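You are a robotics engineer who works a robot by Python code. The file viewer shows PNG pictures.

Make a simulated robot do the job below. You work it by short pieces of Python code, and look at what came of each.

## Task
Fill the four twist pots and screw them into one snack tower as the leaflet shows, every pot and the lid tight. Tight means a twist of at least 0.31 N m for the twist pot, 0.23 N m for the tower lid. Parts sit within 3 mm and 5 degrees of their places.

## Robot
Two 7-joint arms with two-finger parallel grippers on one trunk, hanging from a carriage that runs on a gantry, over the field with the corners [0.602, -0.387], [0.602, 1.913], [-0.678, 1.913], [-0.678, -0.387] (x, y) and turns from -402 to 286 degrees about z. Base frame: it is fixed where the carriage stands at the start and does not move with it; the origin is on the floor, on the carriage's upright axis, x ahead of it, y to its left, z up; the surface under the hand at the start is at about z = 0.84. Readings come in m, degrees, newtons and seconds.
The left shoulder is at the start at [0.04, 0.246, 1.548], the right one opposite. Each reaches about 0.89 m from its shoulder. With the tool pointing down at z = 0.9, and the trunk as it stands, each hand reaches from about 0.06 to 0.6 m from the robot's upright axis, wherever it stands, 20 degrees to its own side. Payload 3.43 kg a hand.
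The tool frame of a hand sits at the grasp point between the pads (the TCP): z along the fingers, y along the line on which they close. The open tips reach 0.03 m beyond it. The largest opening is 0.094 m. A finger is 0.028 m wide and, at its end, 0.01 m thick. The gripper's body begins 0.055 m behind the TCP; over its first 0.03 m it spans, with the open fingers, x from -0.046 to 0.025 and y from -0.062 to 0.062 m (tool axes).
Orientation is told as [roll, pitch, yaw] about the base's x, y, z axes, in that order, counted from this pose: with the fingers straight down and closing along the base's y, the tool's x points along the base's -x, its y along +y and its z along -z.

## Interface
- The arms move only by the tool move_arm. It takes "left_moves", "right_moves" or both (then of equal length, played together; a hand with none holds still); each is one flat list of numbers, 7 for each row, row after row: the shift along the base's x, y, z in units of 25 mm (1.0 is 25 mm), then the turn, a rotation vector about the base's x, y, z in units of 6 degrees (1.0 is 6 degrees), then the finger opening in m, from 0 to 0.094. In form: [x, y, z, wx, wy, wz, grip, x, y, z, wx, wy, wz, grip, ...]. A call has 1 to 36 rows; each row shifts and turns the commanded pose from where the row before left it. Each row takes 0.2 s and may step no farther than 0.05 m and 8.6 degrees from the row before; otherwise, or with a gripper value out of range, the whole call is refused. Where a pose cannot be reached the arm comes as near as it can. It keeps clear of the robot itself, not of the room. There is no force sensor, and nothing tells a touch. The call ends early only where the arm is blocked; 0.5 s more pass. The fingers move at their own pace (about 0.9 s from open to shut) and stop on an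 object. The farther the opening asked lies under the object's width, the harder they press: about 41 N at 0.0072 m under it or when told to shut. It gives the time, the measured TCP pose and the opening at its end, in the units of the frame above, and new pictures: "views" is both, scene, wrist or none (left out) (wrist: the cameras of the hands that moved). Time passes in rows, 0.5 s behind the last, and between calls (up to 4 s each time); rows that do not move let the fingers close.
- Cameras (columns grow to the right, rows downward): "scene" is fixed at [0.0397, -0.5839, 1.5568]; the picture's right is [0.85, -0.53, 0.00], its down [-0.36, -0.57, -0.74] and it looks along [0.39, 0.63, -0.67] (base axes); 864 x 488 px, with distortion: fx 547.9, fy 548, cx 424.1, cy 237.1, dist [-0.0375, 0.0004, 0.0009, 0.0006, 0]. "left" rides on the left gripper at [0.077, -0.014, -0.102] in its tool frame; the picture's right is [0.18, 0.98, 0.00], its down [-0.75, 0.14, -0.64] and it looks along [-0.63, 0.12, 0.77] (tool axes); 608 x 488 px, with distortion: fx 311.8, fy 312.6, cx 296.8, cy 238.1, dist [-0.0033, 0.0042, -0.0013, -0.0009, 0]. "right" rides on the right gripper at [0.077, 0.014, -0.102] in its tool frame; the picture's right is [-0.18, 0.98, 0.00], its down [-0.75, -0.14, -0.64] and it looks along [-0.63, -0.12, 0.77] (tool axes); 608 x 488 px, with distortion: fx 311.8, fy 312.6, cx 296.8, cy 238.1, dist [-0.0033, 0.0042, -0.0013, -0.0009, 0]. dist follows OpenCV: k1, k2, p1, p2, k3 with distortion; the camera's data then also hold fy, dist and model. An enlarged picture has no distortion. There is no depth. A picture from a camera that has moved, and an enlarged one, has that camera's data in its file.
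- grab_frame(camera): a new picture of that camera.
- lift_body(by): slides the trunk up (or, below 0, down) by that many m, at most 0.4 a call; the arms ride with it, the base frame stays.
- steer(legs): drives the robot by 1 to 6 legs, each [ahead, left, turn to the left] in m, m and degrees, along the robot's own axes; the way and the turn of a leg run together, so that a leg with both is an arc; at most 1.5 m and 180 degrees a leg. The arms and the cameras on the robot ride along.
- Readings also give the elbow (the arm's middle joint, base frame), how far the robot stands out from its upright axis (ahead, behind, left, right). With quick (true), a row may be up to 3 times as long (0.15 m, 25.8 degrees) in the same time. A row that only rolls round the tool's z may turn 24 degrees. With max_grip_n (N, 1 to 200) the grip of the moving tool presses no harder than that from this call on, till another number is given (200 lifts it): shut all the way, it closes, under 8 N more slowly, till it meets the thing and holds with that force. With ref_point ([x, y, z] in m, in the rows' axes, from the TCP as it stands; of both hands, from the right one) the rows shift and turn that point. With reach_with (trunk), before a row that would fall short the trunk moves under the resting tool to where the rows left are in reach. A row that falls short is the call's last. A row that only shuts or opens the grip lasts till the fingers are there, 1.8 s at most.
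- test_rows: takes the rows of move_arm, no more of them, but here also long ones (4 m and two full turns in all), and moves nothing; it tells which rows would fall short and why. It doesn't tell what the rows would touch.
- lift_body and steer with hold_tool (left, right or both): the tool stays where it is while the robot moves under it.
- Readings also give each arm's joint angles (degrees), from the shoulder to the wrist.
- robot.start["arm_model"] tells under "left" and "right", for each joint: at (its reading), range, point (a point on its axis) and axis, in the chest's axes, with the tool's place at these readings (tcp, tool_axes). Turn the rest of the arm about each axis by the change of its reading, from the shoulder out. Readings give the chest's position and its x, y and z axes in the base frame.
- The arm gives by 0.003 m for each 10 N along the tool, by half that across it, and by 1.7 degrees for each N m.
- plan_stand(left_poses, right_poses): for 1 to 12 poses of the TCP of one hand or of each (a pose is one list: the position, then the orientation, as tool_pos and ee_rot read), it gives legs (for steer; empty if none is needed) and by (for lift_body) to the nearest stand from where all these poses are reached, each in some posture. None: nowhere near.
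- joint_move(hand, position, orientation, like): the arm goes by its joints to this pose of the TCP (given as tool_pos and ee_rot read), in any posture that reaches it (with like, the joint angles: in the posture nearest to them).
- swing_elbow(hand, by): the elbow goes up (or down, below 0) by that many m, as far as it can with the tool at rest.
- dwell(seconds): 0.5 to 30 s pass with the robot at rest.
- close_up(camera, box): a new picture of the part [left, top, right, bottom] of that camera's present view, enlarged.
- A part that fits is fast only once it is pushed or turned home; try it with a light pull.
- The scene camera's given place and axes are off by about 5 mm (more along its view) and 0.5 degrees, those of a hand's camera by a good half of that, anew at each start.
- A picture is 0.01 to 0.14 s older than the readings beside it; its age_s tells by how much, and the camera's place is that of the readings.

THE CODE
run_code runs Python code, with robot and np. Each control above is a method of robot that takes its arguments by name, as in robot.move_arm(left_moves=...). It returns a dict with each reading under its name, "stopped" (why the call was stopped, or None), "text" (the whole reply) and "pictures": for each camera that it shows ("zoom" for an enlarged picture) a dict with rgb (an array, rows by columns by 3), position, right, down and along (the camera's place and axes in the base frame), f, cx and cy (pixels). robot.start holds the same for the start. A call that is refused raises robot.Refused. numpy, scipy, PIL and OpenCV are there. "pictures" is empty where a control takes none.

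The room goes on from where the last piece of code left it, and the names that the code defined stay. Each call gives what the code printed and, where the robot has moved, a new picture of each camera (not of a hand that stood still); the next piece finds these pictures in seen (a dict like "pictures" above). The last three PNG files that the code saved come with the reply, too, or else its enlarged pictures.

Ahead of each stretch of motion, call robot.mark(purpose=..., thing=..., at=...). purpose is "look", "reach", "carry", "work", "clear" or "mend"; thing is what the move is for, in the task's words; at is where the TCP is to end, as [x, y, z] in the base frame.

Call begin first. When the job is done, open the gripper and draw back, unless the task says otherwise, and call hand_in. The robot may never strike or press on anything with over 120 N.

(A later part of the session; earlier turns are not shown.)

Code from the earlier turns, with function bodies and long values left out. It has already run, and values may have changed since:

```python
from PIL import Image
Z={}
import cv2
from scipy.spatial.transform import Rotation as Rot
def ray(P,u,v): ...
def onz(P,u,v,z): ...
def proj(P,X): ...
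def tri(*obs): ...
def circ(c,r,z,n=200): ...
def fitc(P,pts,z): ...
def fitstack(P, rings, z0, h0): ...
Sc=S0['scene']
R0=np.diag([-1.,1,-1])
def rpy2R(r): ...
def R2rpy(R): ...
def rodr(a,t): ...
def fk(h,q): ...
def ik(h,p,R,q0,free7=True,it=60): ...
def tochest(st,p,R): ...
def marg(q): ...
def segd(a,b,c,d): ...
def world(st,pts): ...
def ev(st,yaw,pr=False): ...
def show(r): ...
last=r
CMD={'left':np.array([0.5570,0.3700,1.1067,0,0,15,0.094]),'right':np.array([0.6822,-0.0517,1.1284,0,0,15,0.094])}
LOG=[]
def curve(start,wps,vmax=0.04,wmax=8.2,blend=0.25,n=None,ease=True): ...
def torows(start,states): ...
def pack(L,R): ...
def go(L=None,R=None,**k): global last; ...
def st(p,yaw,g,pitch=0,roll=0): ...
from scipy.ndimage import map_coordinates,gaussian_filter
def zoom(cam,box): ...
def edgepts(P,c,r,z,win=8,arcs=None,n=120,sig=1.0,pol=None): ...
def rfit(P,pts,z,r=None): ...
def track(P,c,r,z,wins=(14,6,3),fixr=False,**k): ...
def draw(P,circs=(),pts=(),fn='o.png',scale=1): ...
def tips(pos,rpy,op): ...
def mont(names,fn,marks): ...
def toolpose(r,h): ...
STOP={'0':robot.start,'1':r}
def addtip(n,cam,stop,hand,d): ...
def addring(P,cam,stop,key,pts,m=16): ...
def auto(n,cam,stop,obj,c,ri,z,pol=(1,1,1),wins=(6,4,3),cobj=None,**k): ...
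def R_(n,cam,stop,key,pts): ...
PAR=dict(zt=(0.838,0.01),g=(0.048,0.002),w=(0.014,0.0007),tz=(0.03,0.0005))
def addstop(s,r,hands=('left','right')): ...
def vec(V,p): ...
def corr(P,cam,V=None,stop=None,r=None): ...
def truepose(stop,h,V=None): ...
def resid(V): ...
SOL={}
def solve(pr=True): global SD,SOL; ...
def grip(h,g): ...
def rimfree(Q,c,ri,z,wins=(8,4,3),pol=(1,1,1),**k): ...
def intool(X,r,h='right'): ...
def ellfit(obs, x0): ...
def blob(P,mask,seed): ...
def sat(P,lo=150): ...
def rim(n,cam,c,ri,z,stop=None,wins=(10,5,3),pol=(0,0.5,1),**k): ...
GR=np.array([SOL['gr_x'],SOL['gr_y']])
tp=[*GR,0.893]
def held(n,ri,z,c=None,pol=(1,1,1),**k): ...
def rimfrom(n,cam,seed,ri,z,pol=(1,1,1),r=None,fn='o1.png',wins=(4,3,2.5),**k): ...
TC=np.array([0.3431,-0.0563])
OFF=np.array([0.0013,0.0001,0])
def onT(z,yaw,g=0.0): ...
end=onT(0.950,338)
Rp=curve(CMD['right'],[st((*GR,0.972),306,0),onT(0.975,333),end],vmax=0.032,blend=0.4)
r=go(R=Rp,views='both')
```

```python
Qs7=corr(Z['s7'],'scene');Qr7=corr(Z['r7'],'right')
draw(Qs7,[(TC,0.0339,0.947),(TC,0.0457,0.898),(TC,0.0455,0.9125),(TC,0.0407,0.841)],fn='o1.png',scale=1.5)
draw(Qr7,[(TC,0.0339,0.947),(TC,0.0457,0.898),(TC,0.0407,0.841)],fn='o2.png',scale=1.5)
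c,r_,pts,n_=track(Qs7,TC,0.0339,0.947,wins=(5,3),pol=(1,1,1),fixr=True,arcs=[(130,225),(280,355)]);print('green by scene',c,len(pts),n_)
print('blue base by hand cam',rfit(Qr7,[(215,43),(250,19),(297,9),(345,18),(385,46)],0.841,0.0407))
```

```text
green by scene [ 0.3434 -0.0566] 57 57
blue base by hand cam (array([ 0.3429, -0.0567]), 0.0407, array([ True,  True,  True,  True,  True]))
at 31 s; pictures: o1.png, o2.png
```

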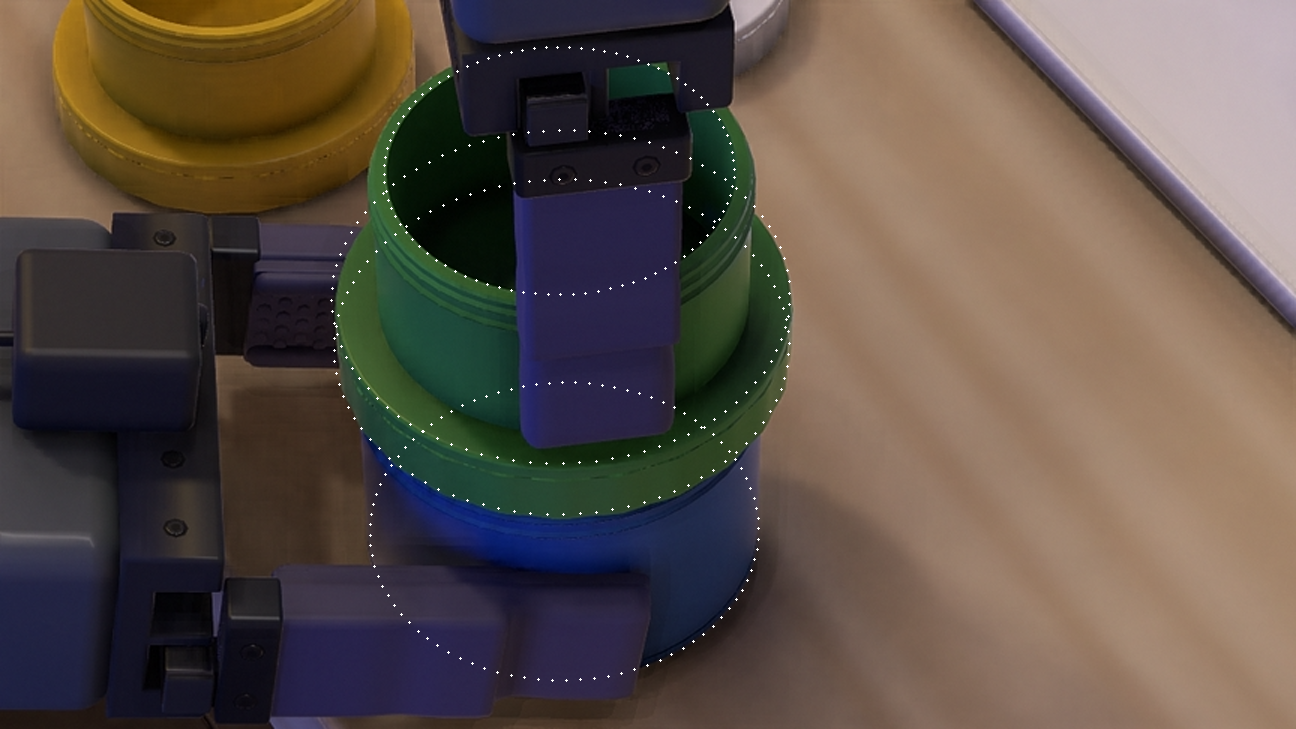

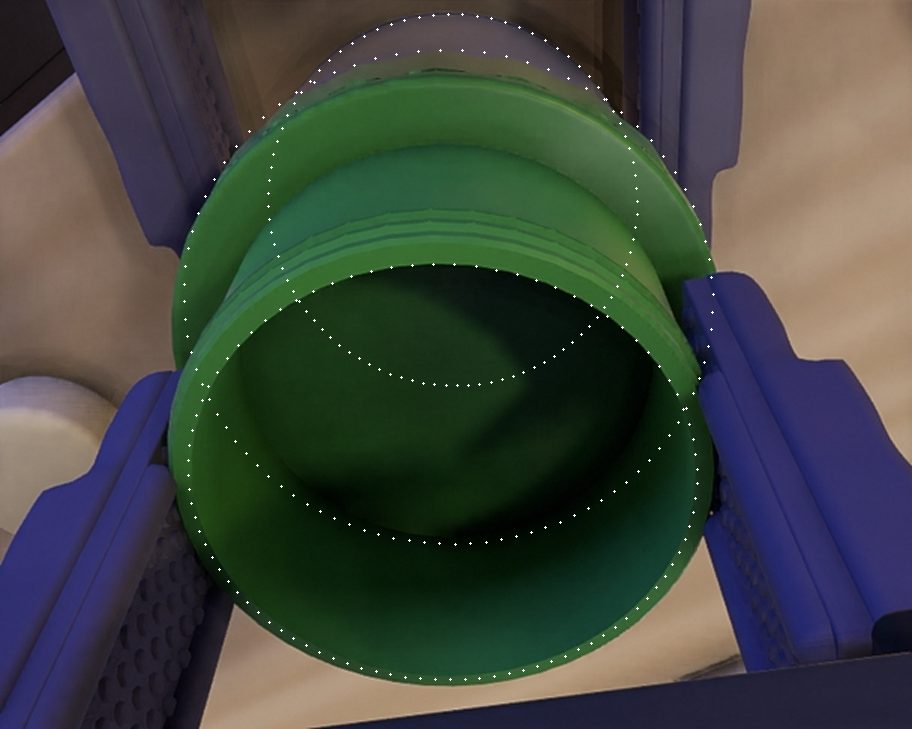

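```python
def hscene(ri,z0,n='sx',box=None,arcs=None,fn=None,pol=(1,1,1)):
    """height of a rim on the tower axis from the scene camera (centre free across the view only)"""
    u,v=proj(corr(Sc,'scene'),[*TC,z0-0.015])[0];Z[n]=zoom('scene',box or [u-72,v-45,u+72,v+45]);Q=corr(Z[n],'scene')
    c,r_,pts,n_=track(Q,TC,ri,z0,wins=(8,4,3),pol=pol,fixr=True,arcs=arcs)
    d=TC-Q['position'][:2];L=np.linalg.norm(d);d/=L;al=(c-TC)@d;ac=(c-TC)@[d[1],-d[0]]
    z=z0+al*(Q['position'][2]-z0)/(L+al);print('rim z by scene %.4f across %.4f'%(z,ac),len(pts),n_)
    if fn:draw(Z[n],[],pts,fn)
    return z
def inhand(ri,it0,pol=(1,0.5,1),n='rx',fn=None):
    Z[n]=zoom('right',[185,85,400,295]);Q=corr(Z[n],'right');p,R=toolpose(last,'right');X0=p+R@it0
    c,r_,pts,n_=track(Q,X0[:2],ri,X0[2],wins=(5,3,2.5),pol=pol)
    z2=Q['position'][2]-(Q['position'][2]-X0[2])*ri/r_;c2,_,_=rfit(Q,pts,z2);it=intool(np.r_[c2,z2],last);print('in tool',it,len(pts),n_)
    if fn:draw(Z[n],[],pts,fn)
    return it
IT=np.array([0.0015,0.0003,0.0029])
hscene(0.0339,0.947,arcs=[(130,225),(280,355)]);inhand(0.0339,IT)
end=onT(0.9355,338)
robot.mark(purpose='carry',thing='green twist pot',at=end[:3].tolist())
r=go(R=curve(CMD['right'],[end],vmax=0.007),views='both')
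hscene(0.0339,0.933,arcs=[(130,225),(280,355)],fn='o1.png');inhand(0.0339,IT,fn='o2.png')
```

```text
rim z by scene 0.9469 across 0.0004 57 57
in tool [0.0005 0.0004 0.0042] 101 102
left cmd [0.3275, -0.0483, 0.863, 0.0, -82.0, -25.0, 0.0] err mm [-1.3 -0.3  0.3] deg [-0.22 -0.01 -0.29] open 0.0801 q [-8.7, -8.4, -59.6, 40.3, 26.5, 39.5, 8.1]
right cmd [0.3443, -0.0569, 0.9355, 0.0, 0.0, 338.0, 0.0] err mm [-0.8  0.2  3.5] deg [ 0.13  0.06 -0.2 ] open 0.0735 q [67.5, 31.4, -126.9, 111.1, -48.3, -34.1, -159.8]
t 32.4 chest [0.0546, 0.0338, 1.4999]
rim z by scene 0.9361 across 0.0005 56 56
in tool [0.0018 0.0013 0.0028] 52 55
at 32 s; pictures: scene, right, o1.png, o2.png
```

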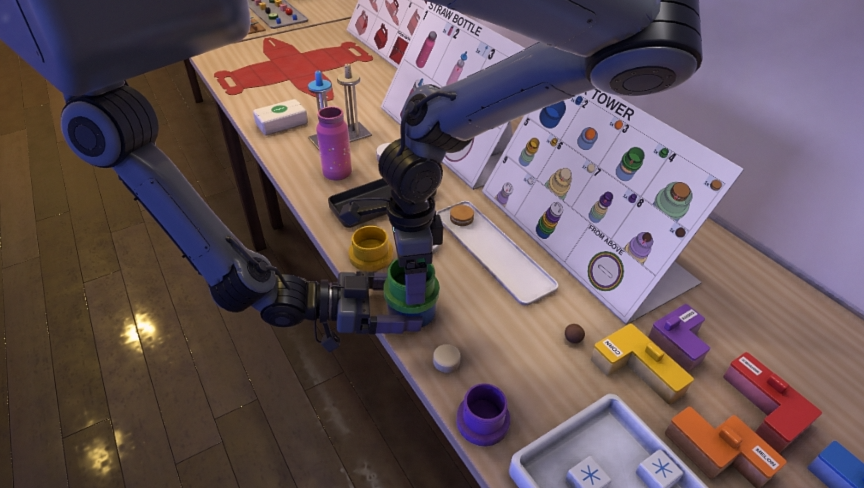

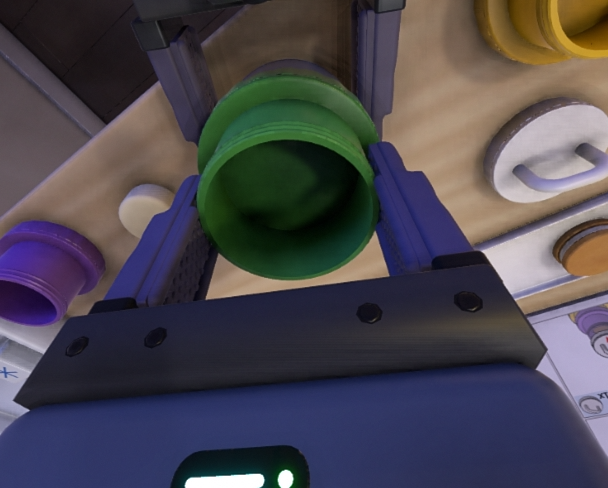

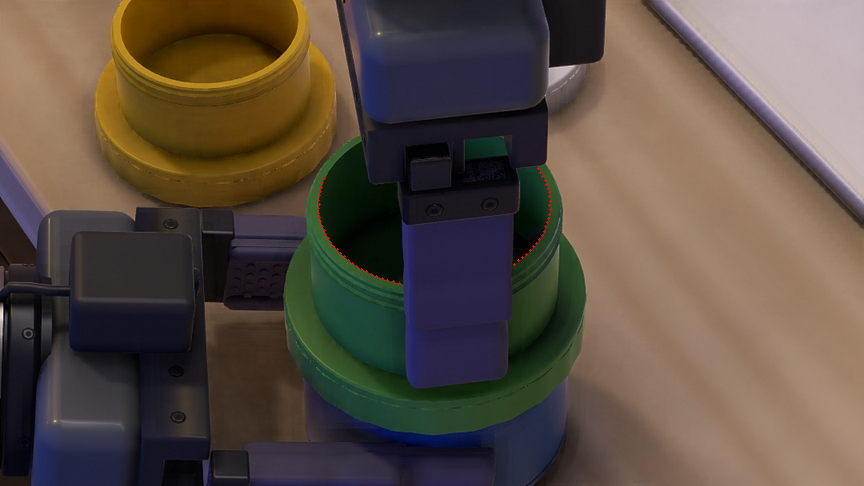

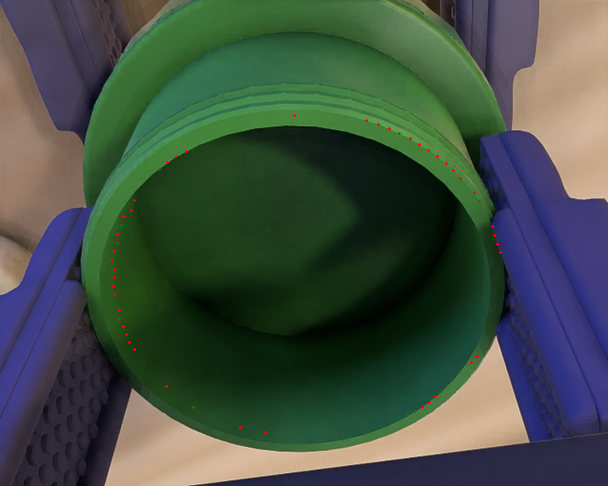

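```python
Pm=r['pictures']['right'];p_,Rr=toolpose(r,'right');print(Rr.T@(Pm['position']-p_),Z['rx']['position'],Pm['position'])
MS=[]
for L_ in LOG:
    rr=L_['r']
    if 'right' in rr['pictures']:
        p_,Rr=toolpose(rr,'right');P_=rr['pictures']['right'];MS.append(np.c_[Rr.T@(P_['position']-p_),Rr.T@P_['right'],Rr.T@P_['down'],Rr.T@P_['along']])
MNT=np.mean(MS,0);print(MNT,np.std(MS,0)[:,0])
def toolcam(P):
    """the right camera in a frame fixed to the tool: TCP at origin, tool pointing down at yaw 0"""
    Q=dict(P);M=R0@MNT;Q.update(position=M[:,0],right=M[:,1],down=M[:,2],along=M[:,3]);return corr(Q,'right')
def inhand(ri,it0,pol=(1,0.5,1),n='rx',fn=None,wins=(5,3,2.5),new=True,arcs=None):
    if new:Z[n]=zoom('right',[185,85,400,295])
    Q=toolcam(Z[n]);X0=R0@it0
    c,r_,pts,n_=track(Q,X0[:2],ri,X0[2],wins=wins,pol=pol,arcs=arcs)
    z2=Q['position'][2]-(Q['position'][2]-X0[2])*ri/r_;c2,_,_=rfit(Q,pts,z2);it=R0@np.r_[c2,z2];print('in tool',it,len(pts),n_)
    if fn:draw(Z[n],[],pts,fn)
    return it
inhand(0.0339,np.array([0.0005,0.0003,0.003]),n='r6',new=False);inhand(0.0339,np.array([0.0005,0.0003,0.003]),new=False,fn='o1.png')
```

```text
[ 0.0777  0.0135 -0.1038] [ 0.2767 -0.0151  1.043 ] [ 0.2767 -0.0151  1.043 ]
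[[ 0.0771 -0.1841 -0.7542 -0.6303]
 [ 0.0144  0.9829 -0.1409 -0.1184]
 [-0.1024  0.0005 -0.6413  0.7673]] [0.0006 0.0005 0.001 ]
in tool [ 0.0008 -0.0001  0.0029] 105 107
in tool [ 0.0004 -0.0001  0.0034] 105 107
at 32 s; pictures: o1.png
```

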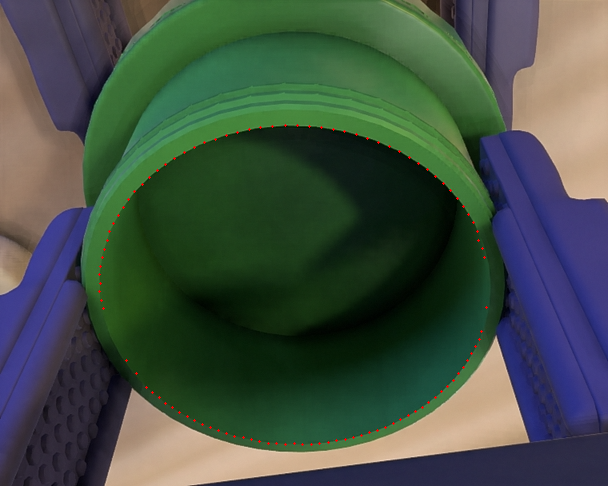

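```python
def orth(M):
    U,_,Vt=np.linalg.svd(M[:,1:]);return np.c_[M[:,0],U@Vt]
MNT=orth(np.c_[[0.077,0.0142,-0.1022],MNT[:,1:]]);ML=MNT.copy();ML[1,:]*=-1;ML[:,1]*=-1
MN={'right':MNT,'left':ML}
_tp=toolpose
def toolpose(r,h):
    p,R=np.array(r[h+'_tool_pos'],float),rpy2R(r[h+'_ee_rot'])
    if h in r.get('pictures',{}):
        P=r['pictures'][h];R2=np.array([P['right'],P['down'],P['along']]).T@MN[h][:,1:].T
        R=Rot.from_matrix([R,R2]).mean().as_matrix();p=(p+np.array(P['position'])-R@MN[h][:,0])/2
    return p,R
TPC={}
def truepose(stop,h,V=None):
    V=V or SOL
    if (stop,h) not in TPC:TPC[stop,h]=toolpose(STOP[stop],h)
    p,R=TPC[stop,h];return p+vec(V,f'{stop}{h}_t'),Rot.from_rotvec(vec(V,f'{stop}{h}_r')).as_matrix()@R
def camat(P,cam,p,R,V=None):
    V=V or SOL;M=R@MN[cam];C=M[:,1:]@Rot.from_rotvec(vec(V,cam+'_r')).as_matrix()
    Q=dict(P);Q.update(position=p+M[:,0]+C@vec(V,cam+'_t'),right=C[:,0],down=C[:,1],along=C[:,2]);return Q
def corr(P,cam,V=None,stop=None):
    V=V or SOL
    if cam!='scene':return camat(P,cam,*(truepose(stop,cam,V) if stop else toolpose(last,cam)),V)
    Q=dict(P);C=np.array([P['right'],P['down'],P['along']]).T@Rot.from_rotvec(vec(V,cam+'_r')).as_matrix()
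    Q.update(position=np.array(P['position'],float)+C@vec(V,cam+'_t'),right=C[:,0],down=C[:,1],along=C[:,2]);return Q
def toolcam(P): return camat(P,'right',np.zeros(3),R0)
for k in PAR:
    if k[0].isdigit() and '_t' in k:PAR[k]=(0,0.0005)
X,pts=rimfrom('r6','right',[(99,280),(135,190),(210,140),(290,125),(380,138),(455,195),(490,275),(465,370),(390,428),(295,445),(200,425),(125,360)],0.0339,0.936,pol=(1,0.5,1))
PAR['gr2_x']=(0.444,0.01);PAR['gr2_y']=(-0.216,0.01);addring(Z['r6'],'right','6',('gr2','gr_ri','gr_h'),pts)
solve()
inhand(0.0379,np.array([0.001,0,0.005]),n='r2',new=False,pol=(1,1,1));inhand(0.0339,np.array([0.0005,0,0.003]),n='r6',new=False);IT=inhand(0.0339,np.array([0.0005,0,0.003]),new=False)
```

```text
r6 rim [ 0.3423 -0.0569  0.9367] | at z 0.936 [ 0.3427 -0.0572] 0.03412 108 108 | in tool [ 0.0006 -0.0002  0.0032]
cost 69.35697376678023 431
{'zt': (0.8414, 0.0005), 'g': (0.048, 0.0001), 'w': (0.0139, 0.0001), 'tz': (0.03, 0.0004), 'bl_x': (0.4119, 0.0003), 'bl_y': (-0.0772, 0.0003), 'gr_x': (0.4439, 0.0004), 'gr_y': (-0.2156, 0.0003), 'pu_x': (0.3254, 0.0005), 'pu_y': (-0.2859, 0.0004), 'ye_x': (0.3462, 0.0003), 'ye_y': (0.0983, 0.0004), 'li_x': (0.4433, 0.0004), 'li_y': (0.0741, 0.0006), 'ch_x': (0.3363, 0.0004), 'ch_y': (-0.1751, 0.0005), 'bl_ri': (0.0378, 0.0001), 'gr_ri': (0.0338, 0.0), 'ye_ri': (0.0298, 0.0001), 'pu_ri': (0.0259, 0.0), 'bl_rb': (0.0406, 0.0002), 'gr_rs': (0.0456, 0.0002), 'ye_rs': (0.0417, 0.0003), 'pu_rs': (0.0378, 0.0002), 'li_rs': (0.0336, 0.0004), 'li_rt': (0.033, 0.0001), 'ch_r': (0.0202, 0.0003), 'ch_rb': (0.0199, 0.0003), 'bl_h': (0.0521, 0.0003), 'gr_h': (0.0491, 0.0003), 'ye_h': (0.0457, 0.0004), 'pu_h': (0.0506, 0.0004), 'li_h': (0.0142, 0.0005), 'ch_h': (0.0184, 0.0004), 'scene_t0': (0.0005, 0.0013), 'scene_r0': (0.008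, 0.0011), 'scene_t1': (0.0035, 0.001), 'scene_r1': (-0.0034, 0.0014), 'scene_t2': (0.002, 0.0012), 'scene_r2': (-0.0107, 0.0009), 'left_t0': (0.0002, 0.0005), 'left_r0': (-0.0022, 0.0023), 'left_t1': (0.0004, 0.0004), 'left_r1': (-0.0009, 0.0025), 'left_t2': (0.0008, 0.0006), 'left_r2': (0.0014, 0.0018), 'right_t0': (0.0034, 0.0003), 'right_r0': (0.0023, 0.0016), 'right_t1': (0.0001, 0.0004), 'right_r1': (0.0008, 0.0016), 'right_t2': (0.003, 0.0004), 'right_r2': (0.0002, 0.0014), 'bl2_x': (0.4107, 0.0005), 'bl2_y': (-0.0771, 0.0005), 'T_x': (0.3432, 0.0003), 'T_y': (-0.0565, 0.0003), 'gr2_x': (0.4438, 0.0005), 'gr2_y': (-0.2162, 0.0005)}
in tool [0.001  0.     0.0054] 97 97
in tool [ 0.0007 -0.0001  0.0027] 105 107
in tool [ 0.0003 -0.0001  0.0032] 106 108
at 32 s; pictures: o1.png
```

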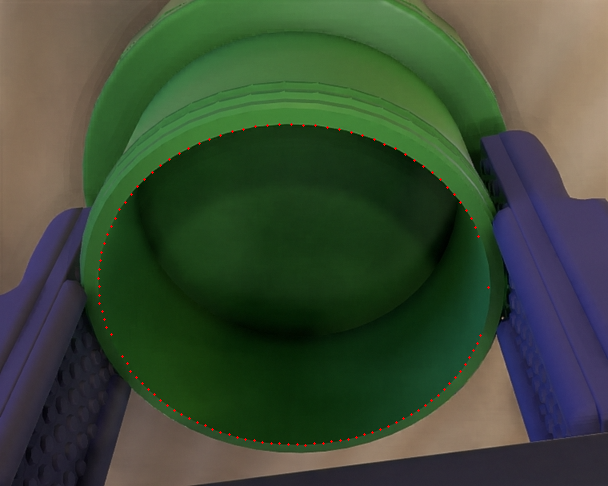

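```python
TC=np.array([0.3432,-0.0565]);OFF=np.zeros(3)
def spin(total,step=15,first=None):
    s=CMD['right'].copy();out=[]
    if first is not None:
        s=first.copy();total-=CMD['right'][5]-s[5];out.append(s.copy())
    n=int(np.ceil(abs(total)/step))
    for i in range(n):
        s=s.copy();s[5]-=total/n;out.append(s)
    return out
def twist(r):
    out={}
    for h in('left','right'):
        p,R=toolpose(r,h);out[h]=Rot.from_matrix(R@rpy2R(CMD[h][3:6]).T).as_rotvec(degrees=True).round(2)
    print('lag',out)
robot.mark(purpose='work',thing='green twist pot',at=[*TC,0.9355])
r=go(R=spin(180,first=onT(0.9355,331)),views='both');twist(r)
hscene(0.0339,0.934,arcs=[(130,225),(280,355)],fn='o1.png');inhand(0.0339,IT)
```

```text
left cmd [0.3275, -0.0483, 0.863, 0.0, -82.0, -25.0, 0.0] err mm [-1.1 -0.   0.3] deg [-0.15 -0.04 -0.39] open 0.0801 q [-8.6, -8.4, -59.6, 40.1, 26.4, 39.7, 8.1]
right cmd [0.3432, -0.0565, 0.9355, 0.0, 0.0, 158.0, 0.0] err mm [ 0.5 -0.6  1.5] deg [-0.06  0.13  0.2 ] open 0.0733 q [40.9, 40.3, -91.8, 108.6, -65.2, -45.0, 5.1]
t 35.4 chest [0.0546, 0.0339, 1.5001]
lag {'left': array([-0.15, -0.04, -0.39]), 'right': array([-0.09,  0.11,  0.25])}
rim z by scene 0.9350 across 0.0002 56 56
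in tool [ 0.0004 -0.      0.003 ] 98 99
at 35 s; pictures: scene, right, o1.png
```

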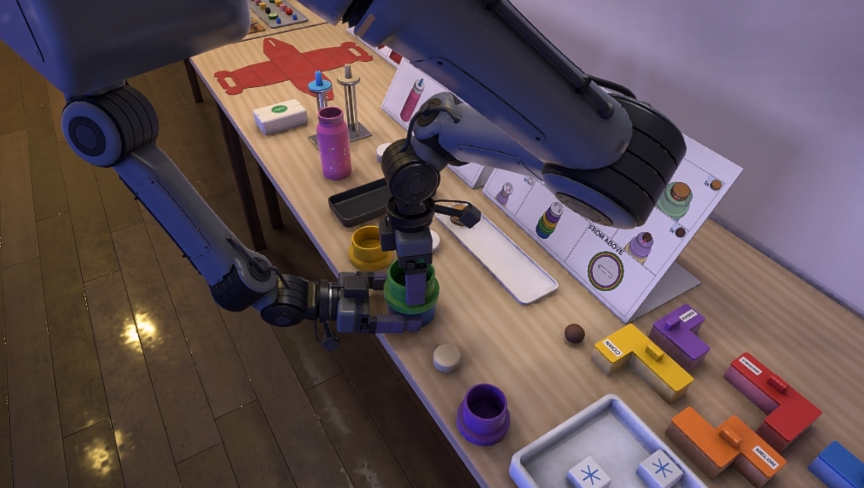

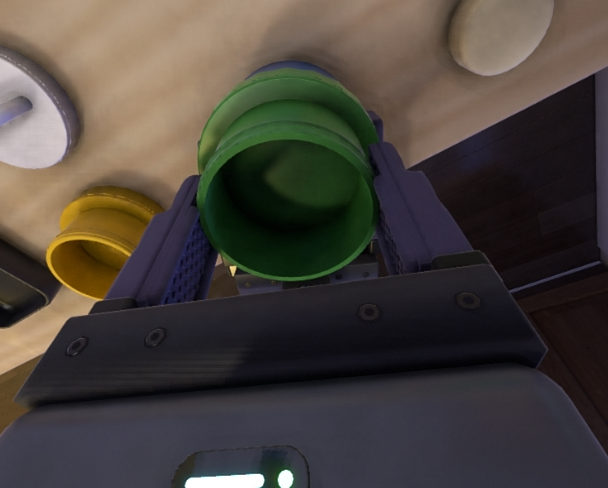

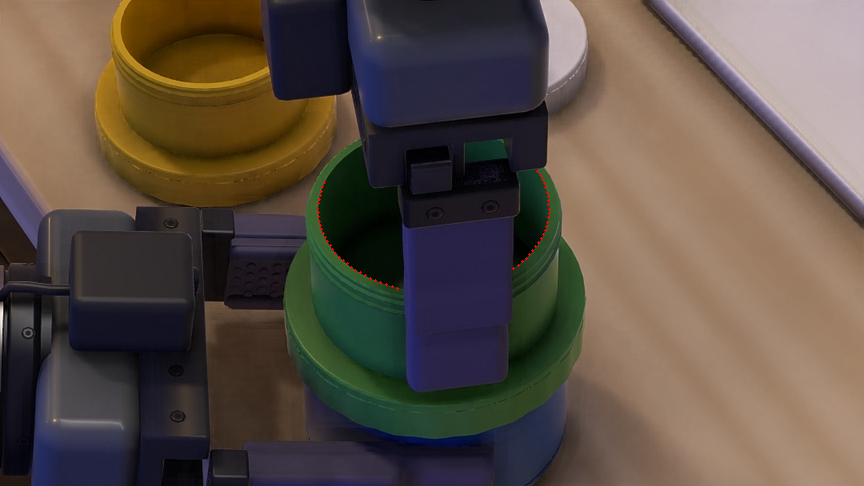

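```python
r=go(R=spin(100),views='both');twist(r)
hscene(0.0339,0.934,arcs=[(0,360)],fn='o1.png');inhand(0.0339,IT)
```

```text
left cmd [0.3275, -0.0483, 0.863, 0.0, -82.0, -25.0, 0.0] err mm [-1.6 -0.1  0.3] deg [-0.24 -0.22 -0.29] open 0.0801 q [-8.7, -8.4, -59.6, 40.1, 26.4, 39.9, 8.1]
right cmd [0.3432, -0.0565, 0.9355, 0.0, 0.0, 58.0, 0.0] err mm [-0.7 -0.1  1.8] deg [-0.03  0.14  0.4 ] open 0.0733 q [26.6, 39.9, -73.2, 107.5, -72.2, -51.2, 98.2]
t 37.2 chest [0.0545, 0.034, 1.4996]
lag {'left': array([-0.24, -0.22, -0.29]), 'right': array([0.03, 0.14, 0.32])}
rim z by scene 0.9334 across -0.0004 82 97
in tool [ 0.0004 -0.      0.003 ] 94 94
at 37 s; pictures: scene, right, o1.png
```

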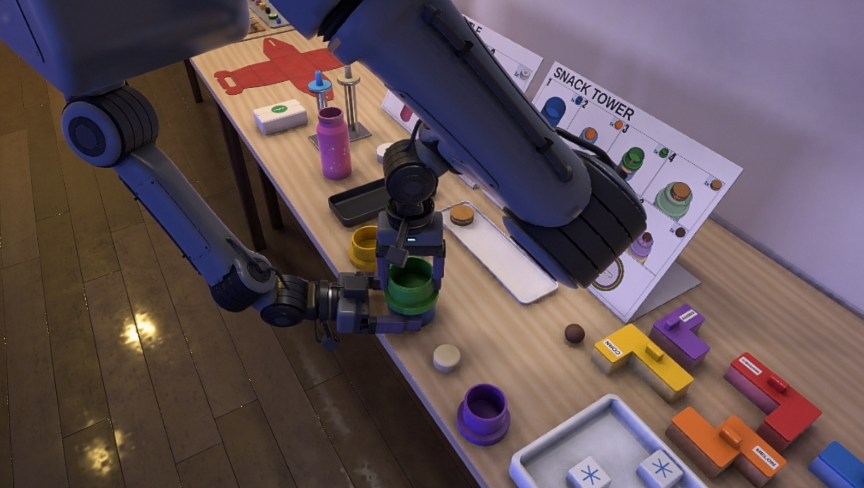

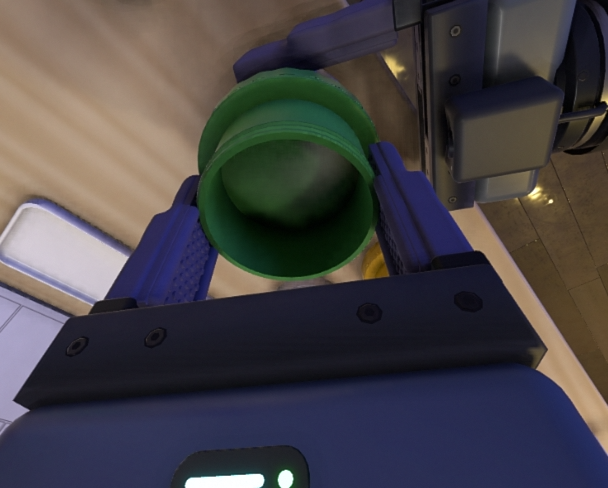

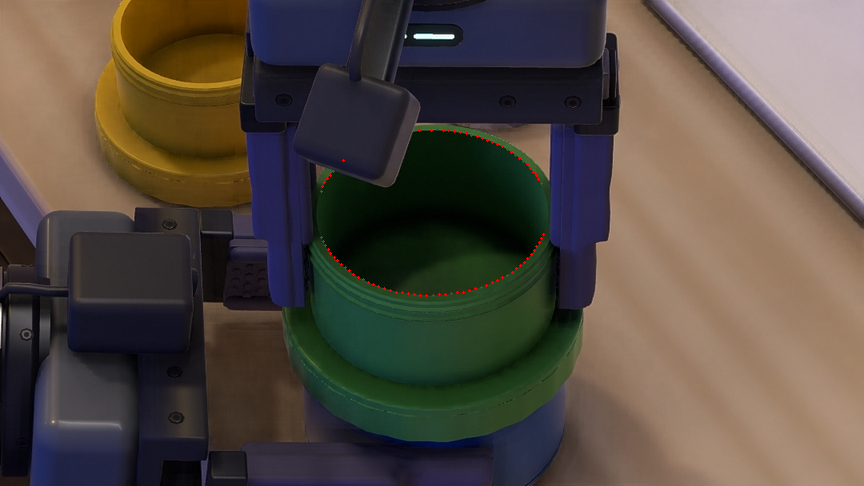

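```python
r=go(R=spin(40,step=10),views='both');twist(r)
hscene(0.0339,0.933,arcs=[(0,360)],fn='o1.png');inhand(0.0339,IT)
```

```text
left cmd [0.3275, -0.0483, 0.863, 0.0, -82.0, -25.0, 0.0] err mm [-1.3 -0.1  0.4] deg [-0.28  0.02 -0.48] open 0.0801 q [-8.6, -8.5, -59.5, 39.9, 26.4, 39.9, 8.2]
right cmd [0.3432, -0.0565, 0.9355, 0.0, 0.0, 18.0, 0.0] err mm [-0.3  0.   1.5] deg [ 0.    0.32 -0.3 ] open 0.0733 q [21.2, 38.7, -66.0, 106.8, -74.7, -53.6, 135.7]
t 38.5 chest [0.0553, 0.0341, 1.5006]
lag {'left': array([-0.28,  0.02, -0.48]), 'right': array([-0.03,  0.25, -0.33])}
rim z by scene 0.9335 across 0.0001 56 72
in tool [ 0.0004 -0.      0.003 ] 105 107
at 38 s; pictures: scene, right, o1.png
```

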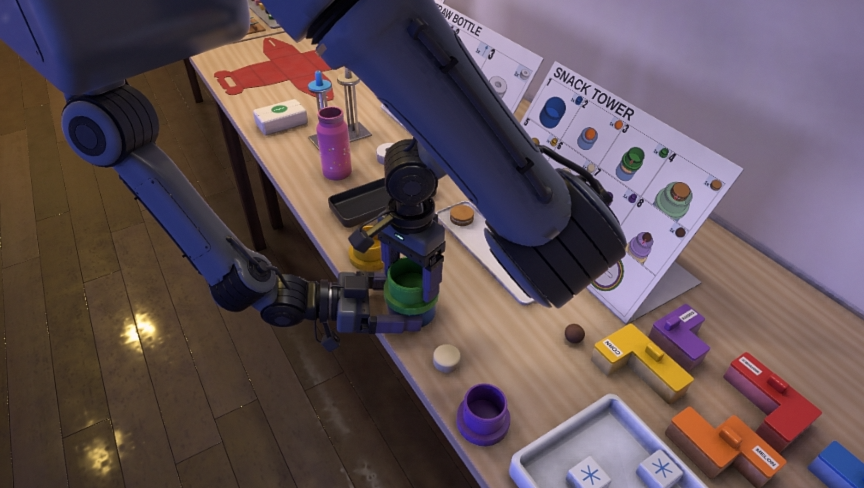

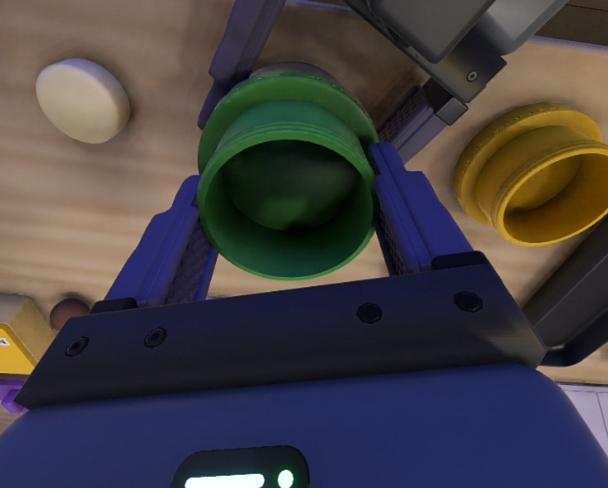

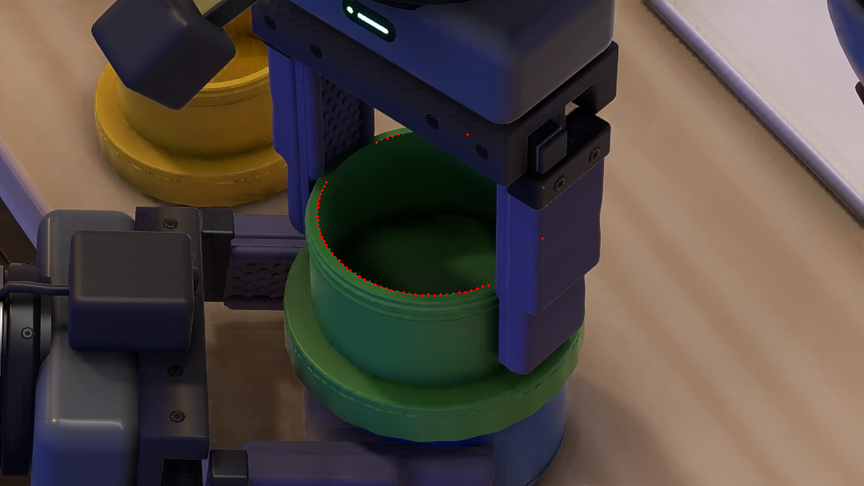

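```python
def enh(a):
    g=a.astype(float).sum(2);d=g-gaussian_filter(g,4);return np.clip(128+d*5,0,255).astype(np.uint8)
a=Z['r6']['rgb'][:200];b=Z['rx']['rgb'][:200]
Image.fromarray(np.vstack([enh(a),enh(b)])).resize((1216,800),Image.BICUBIC).save('o1.png')
ims=[enh(cv2.resize(np.ascontiguousarray(L_['r']['pictures']['right']['rgb'][55:150,200:380]),None,fx=4,fy=4,interpolation=cv2.INTER_CUBIC)) for L_ in LOG[-4:]]
Image.fromarray(np.vstack([np.hstack(ims[:2]),np.hstack(ims[2:])])).save('o2.png')
for L_ in LOG[-5:]:
    rr=L_['r'];ch_=np.array(rr['chest position']);q=rr['right_joint angles'];t,Rr,_,_=fk('right',q);A=np.array(rr['chest axes']).T
    print(L_['cmd']['right'][5],rr['right_ee_rot'],R2rpy(A@Rr).round(2),rr['left_ee_rot'])
```

```text
338.0 [0.0, 0.0, -22.2] [ -0.02   0.03 -22.1 ] [-1.1, -82.0, -24.1]
338.0 [0.1, 0.1, -22.2] [  0.08   0.1  -22.24] [-1.4, -82.1, -23.9]
157.99999999999997 [0.1, -0.1, 158.2] [  0.19  -0.1  158.39] [-0.9, -82.1, -24.5]
57.999999999999964 [0.1, 0.1, 58.4] [ 0.07  0.18 58.25] [-0.9, -82.3, -24.4]
17.999999999999964 [0.1, 0.3, 17.7] [ 0.08  0.35 17.73] [-1.9, -82.1, -23.6]
at 38 s; pictures: o1.png, o2.png
```

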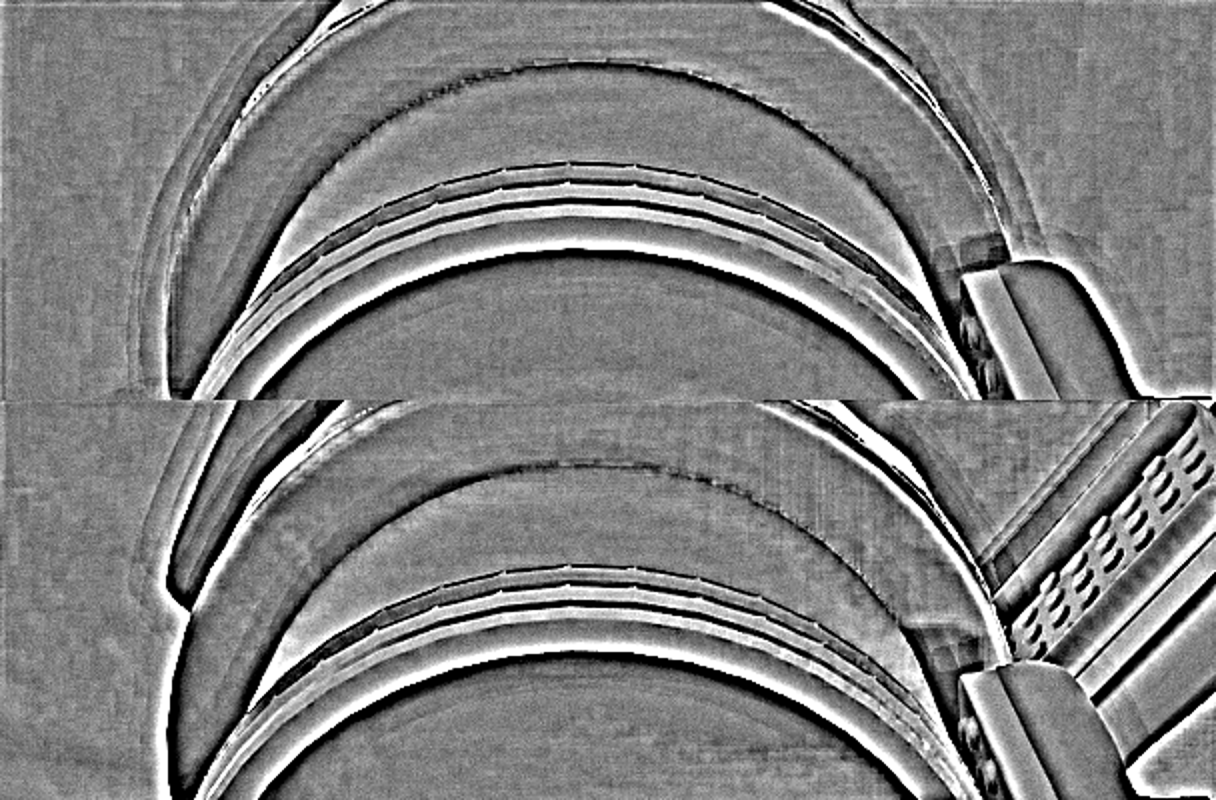

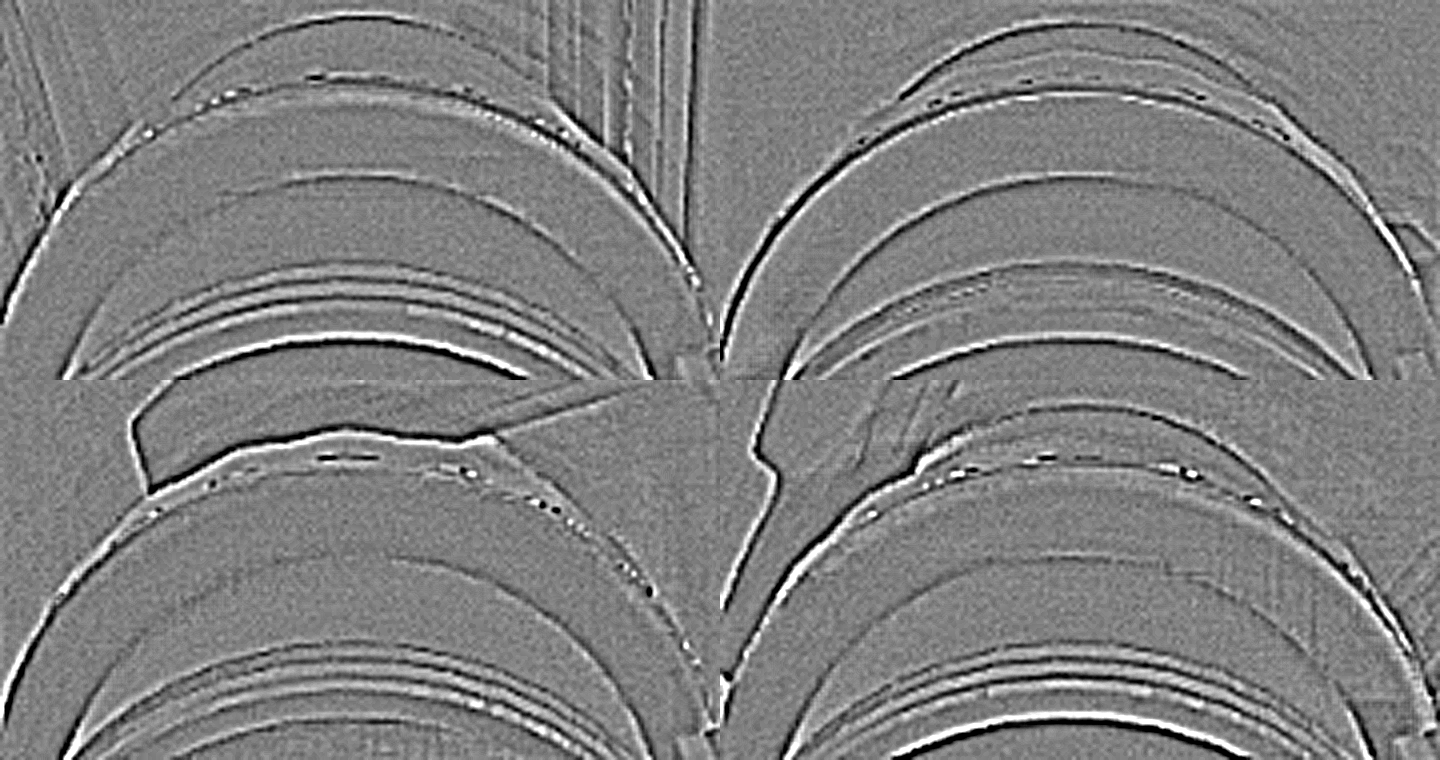

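```python
HIST=[Z['r6'],Z['rx']]
def cusps(ims,fn='o2.png',rows=(55,125)):
    Image.fromarray(np.vstack([enh(P['rgb'])[rows[0]:rows[1],130:470] for P in ims])).resize((1020,3*(rows[1]-rows[0])*len(ims)),Image.BICUBIC).save(fn)
r=go(R=spin(34,step=10),views='both');twist(r)
hscene(0.0339,0.933,arcs=[(0,360)],fn='o1.png');inhand(0.0339,IT);HIST.append(Z['rx']);cusps(HIST)
```

```text
left cmd [0.3275, -0.0483, 0.863, 0.0, -82.0, -25.0, 0.0] err mm [-1.3 -0.1  0.5] deg [-0.36  0.05 -1.08] open 0.0801 q [-8.4, -7.7, -60.2, 40.9, 25.9, 39.2, 8.3]
right cmd [0.3432, -0.0565, 0.9355, 0.0, 0.0, -16.0, 0.0] err mm [-0.2 -0.2  1.3] deg [-0.12 -0.07  0.5 ] open 0.0733 q [16.9, 37.4, -60.2, 106.6, -76.9, -56.3, 166.7]
t 39.6 chest [0.0552, 0.034, 1.4993]
lag {'left': array([-0.36,  0.05, -1.08]), 'right': array([-0.08, -0.11,  0.52])}
rim z by scene 0.9331 across 0.0002 76 93
in tool [ 0.0003 -0.0001  0.0033] 105 105
at 40 s; pictures: scene, right, o1.png, o2.png
```

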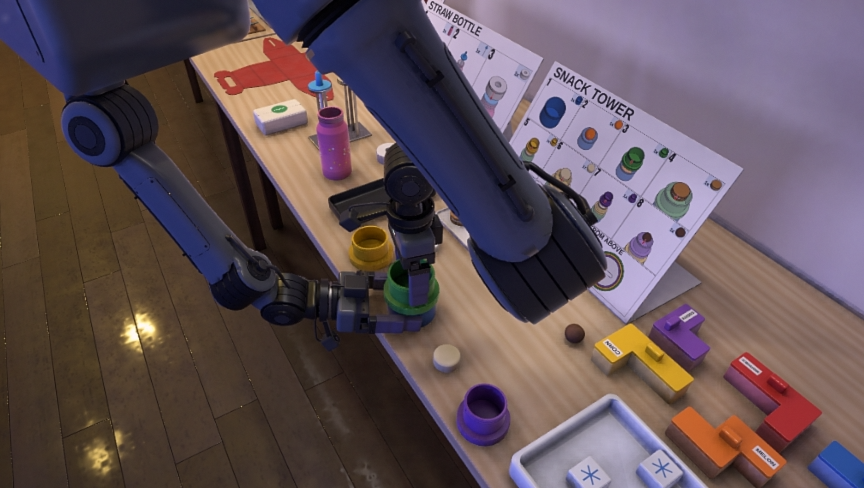

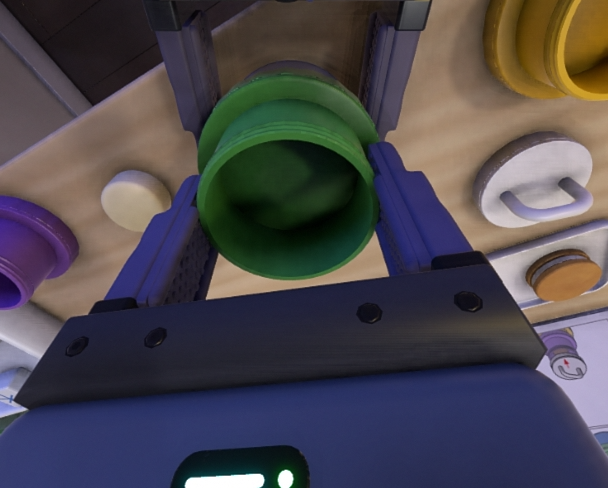

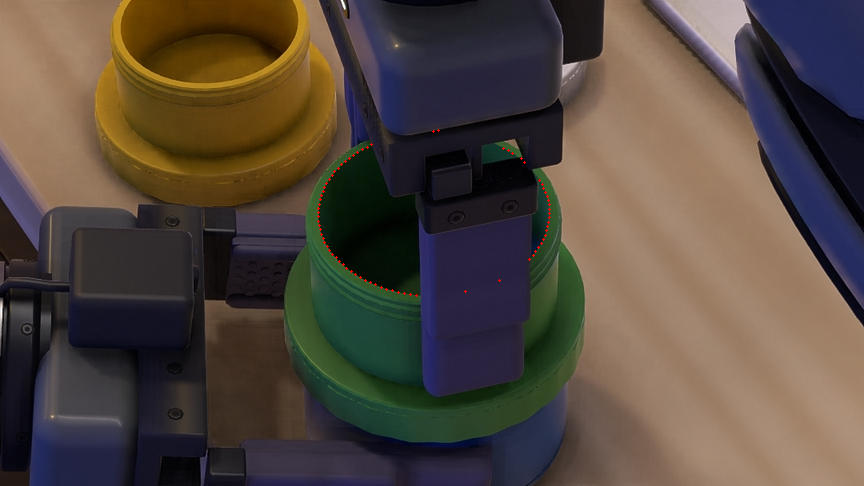

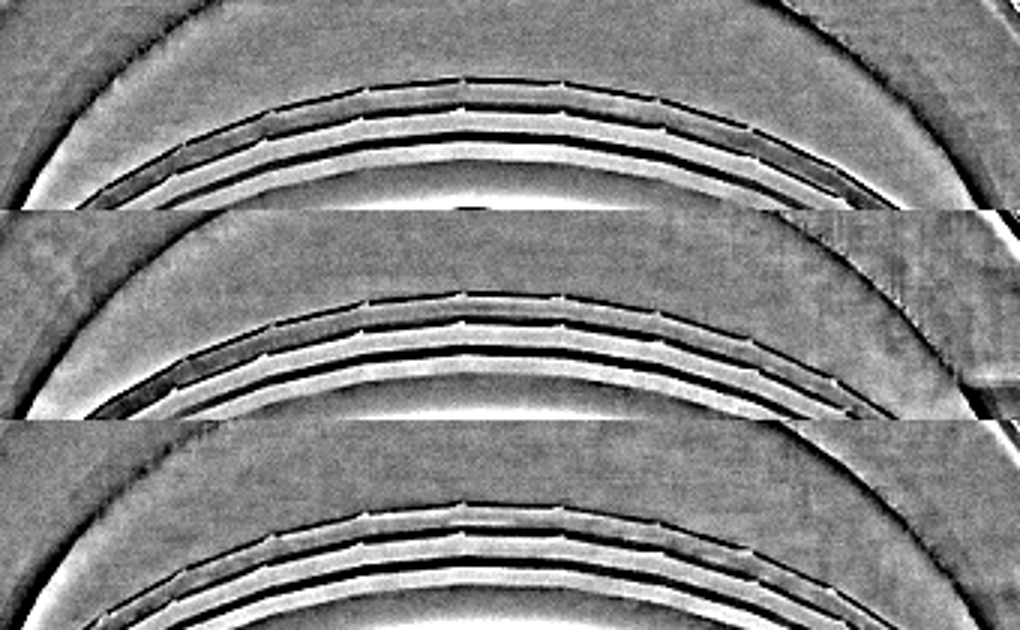

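```python
r=go(R=spin(5,step=3),views='both');twist(r)
inhand(0.0339,IT);HIST.append(Z['rx']);cusps(HIST[-2:])
```

```text
left cmd [0.3275, -0.0483, 0.863, 0.0, -82.0, -25.0, 0.0] err mm [-1.3 -0.1  0.5] deg [-0.28  0.02 -1.28] open 0.0801 q [-8.4, -7.7, -60.2, 40.9, 25.9, 39.2, 8.3]
right cmd [0.3432, -0.0565, 0.9355, 0.0, 0.0, -21.0, 0.0] err mm [ 0.   0.9 -0.1] deg [-0.04 -0.09  0.4 ] open 0.0733 q [16.0, 37.3, -59.1, 106.7, -77.0, -56.8, 171.2]
t 40.3 chest [0.0553, 0.034, 1.4993]
lag {'left': array([-0.28,  0.02, -1.28]), 'right': array([-0.06, -0.1 ,  0.37])}
in tool [ 0.0003 -0.0001  0.0033] 104 105
at 40 s; pictures: scene, right, o2.png
```

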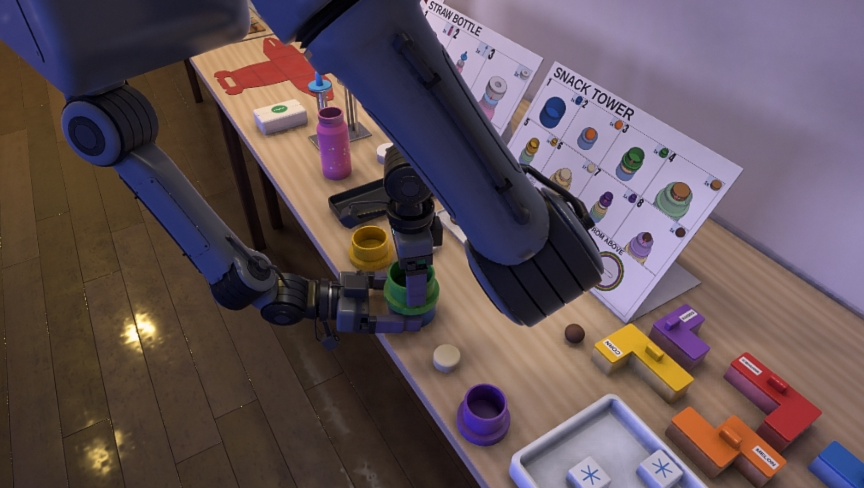

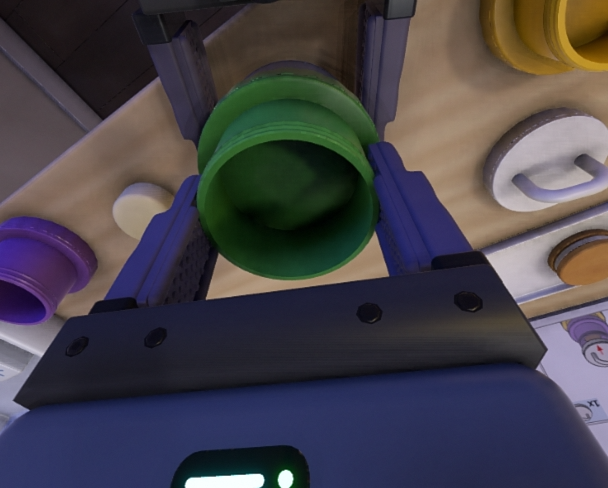

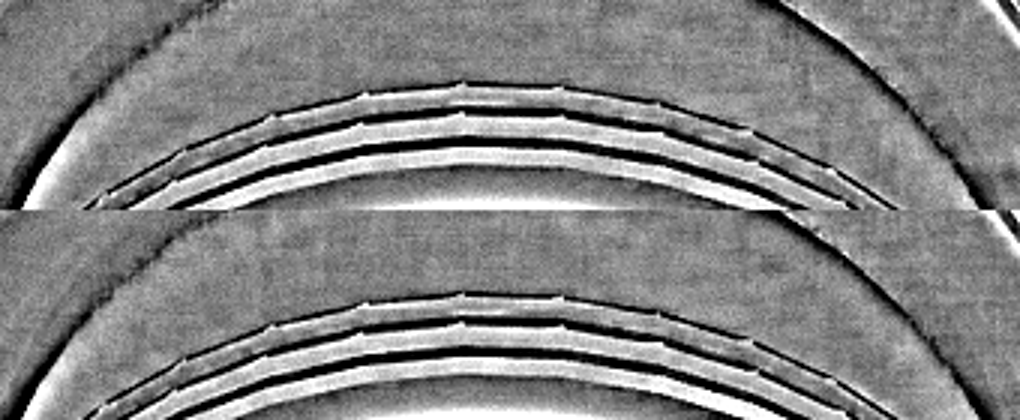

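```python
for tot,stp in[(15,3),(30,3),(60,5)]:
    print(tot,robot.test_rows(**pack(None,spin(tot,step=stp)))['text'])
# self-motion of the right arm at this pose
STc=(0.0548,0.034,15,1.5)
pc,Rc=tochest(STc,CMD['right'][:3],rpy2R(CMD['right'][3:6]));q=np.array(last['right_joint angles'],float);prev=None
for k in range(60):
    t,Rr,pts,axs=fk('right',q);J=np.r_[np.cross(axs,t-pts).T,0.3*axs.T];nv=np.linalg.svd(J)[2][-1]
    if prev is None: nv*=np.sign(nv[2])
    else: nv*=np.sign(nv@prev)
    prev=nv;q=q+5*nv
    for _ in range(3):
        t,Rr,pts,axs=fk('right',q);J=np.r_[np.cross(axs,t-pts).T,0.3*axs.T];e=np.r_[pc-t,0.3*Rot.from_matrix(Rc@Rr.T).as_rotvec()];q=q+np.degrees(np.linalg.pinv(J)@e)
    if k%4==0:print(q.round(0),world(STc,pts)[3].round(3))
```

```text
15 every row is in reach
30 right hand would fall short: row 6 (row 6: joint 5, 7 at its end (1 is at the shoulder); short by 0.002 m and 3.0 degrees; another posture of the arm reaches the last pose; with reach_with the robot looks for a place from which the rows are in reach)
60 right hand would fall short: row 4 (row 4: joint 5, 7 at its end (1 is at the shoulder); short by 0.002 m and 5.0 degrees; another posture of the arm reaches the last pose; with reach_with the robot looks for a place from which the rows are in reach)
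[ 13.  36. -56. 106. -78. -58. 170.] [ 0.285 -0.345  1.224]
[  4.  31. -42. 105. -84. -64. 164.] [ 0.242 -0.332  1.201]
[ -3.  24. -29. 105. -89. -71. 157.] [ 0.197 -0.309  1.182]
[ -9.  15. -18. 104. -91. -79. 148.] [ 0.154 -0.276  1.17 ]
[-14.   9. -10. 105. -86. -84. 134.] [ 0.119 -0.253  1.167]
[-18.   7.  -8. 107. -73. -85. 119.] [ 0.098 -0.251  1.17 ]
[-21.   7.  -9. 109. -59. -86. 106.] [ 0.081 -0.254  1.174]
[-23.   8. -11. 111. -44. -86.  93.] [ 0.069 -0.259  1.178]
[-24.   8. -13. 112. -29. -86.  80.] [ 0.061 -0.264  1.181]
[-25.   9. -16. 113. -14. -86.  68.] [ 0.056 -0.267  1.184]
[-26.  10. -20. 113.   2. -86.  56.] [ 0.055 -0.269  1.184]
[-25.  10. -23. 112.  17. -86.  44.] [ 0.058 -0.268  1.183]
[-24.  10. -27. 112.  33. -86.  31.] [ 0.063 -0.263  1.181]
[-22.   9. -29. 110.  48. -86.  19.] [ 0.07  -0.256  1.177]
[-20.   8. -32. 109.  63. -86.   6.] [ 0.079 -0.245  1.173]
at 40 s; pictures: scene
```

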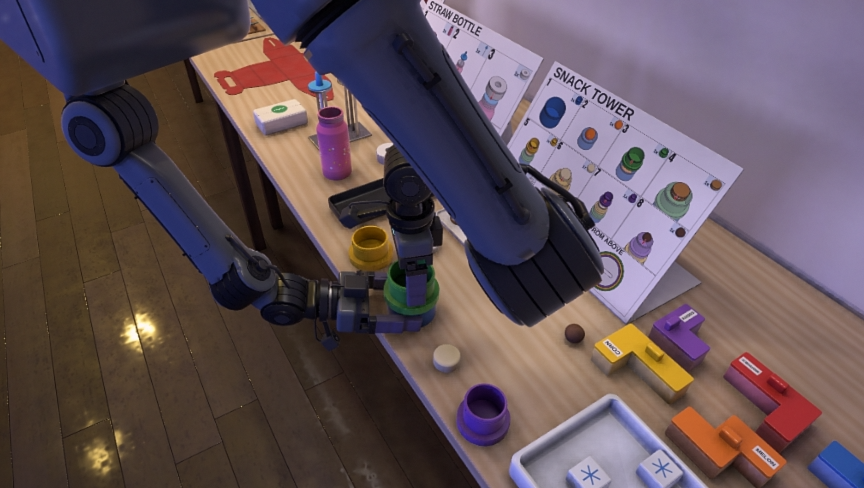

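```python
r=go(R=spin(13,step=3.3),views='both');twist(r)
inhand(0.0339,IT);HIST.append(Z['rx']);cusps(HIST[-2:]);hscene(0.0339,0.933,arcs=[(0,360)],fn='o1.png')
```

```text
left cmd [0.3275, -0.0483, 0.863, 0.0, -82.0, -25.0, 0.0] err mm [-1.5 -0.7  0.7] deg [-0.12 -0.05 -1.19] open 0.0801 q [-8.3, -7.7, -60.3, 40.7, 25.9, 39.4, 8.2]
right cmd [0.3432, -0.0565, 0.9355, 0.0, 0.0, -34.0, 0.0] err mm [ 2.  -0.5  0.6] deg [-0.22 -0.33  1.  ] open 0.0732 q [1.4, 28.5, -37.2, 105.2, -85.6, -67.0, 173.5]
t 41.5 chest [0.0554, 0.0339, 1.4998]
lag {'left': array([-0.12, -0.05, -1.19]), 'right': array([-0.24, -0.31,  1.01])}
in tool [ 0.0015 -0.0004  0.0034] 41 47
rim z by scene 0.9315 across -0.0002 8 17
at 42 s; pictures: scene, right, o2.png, o1.png
```

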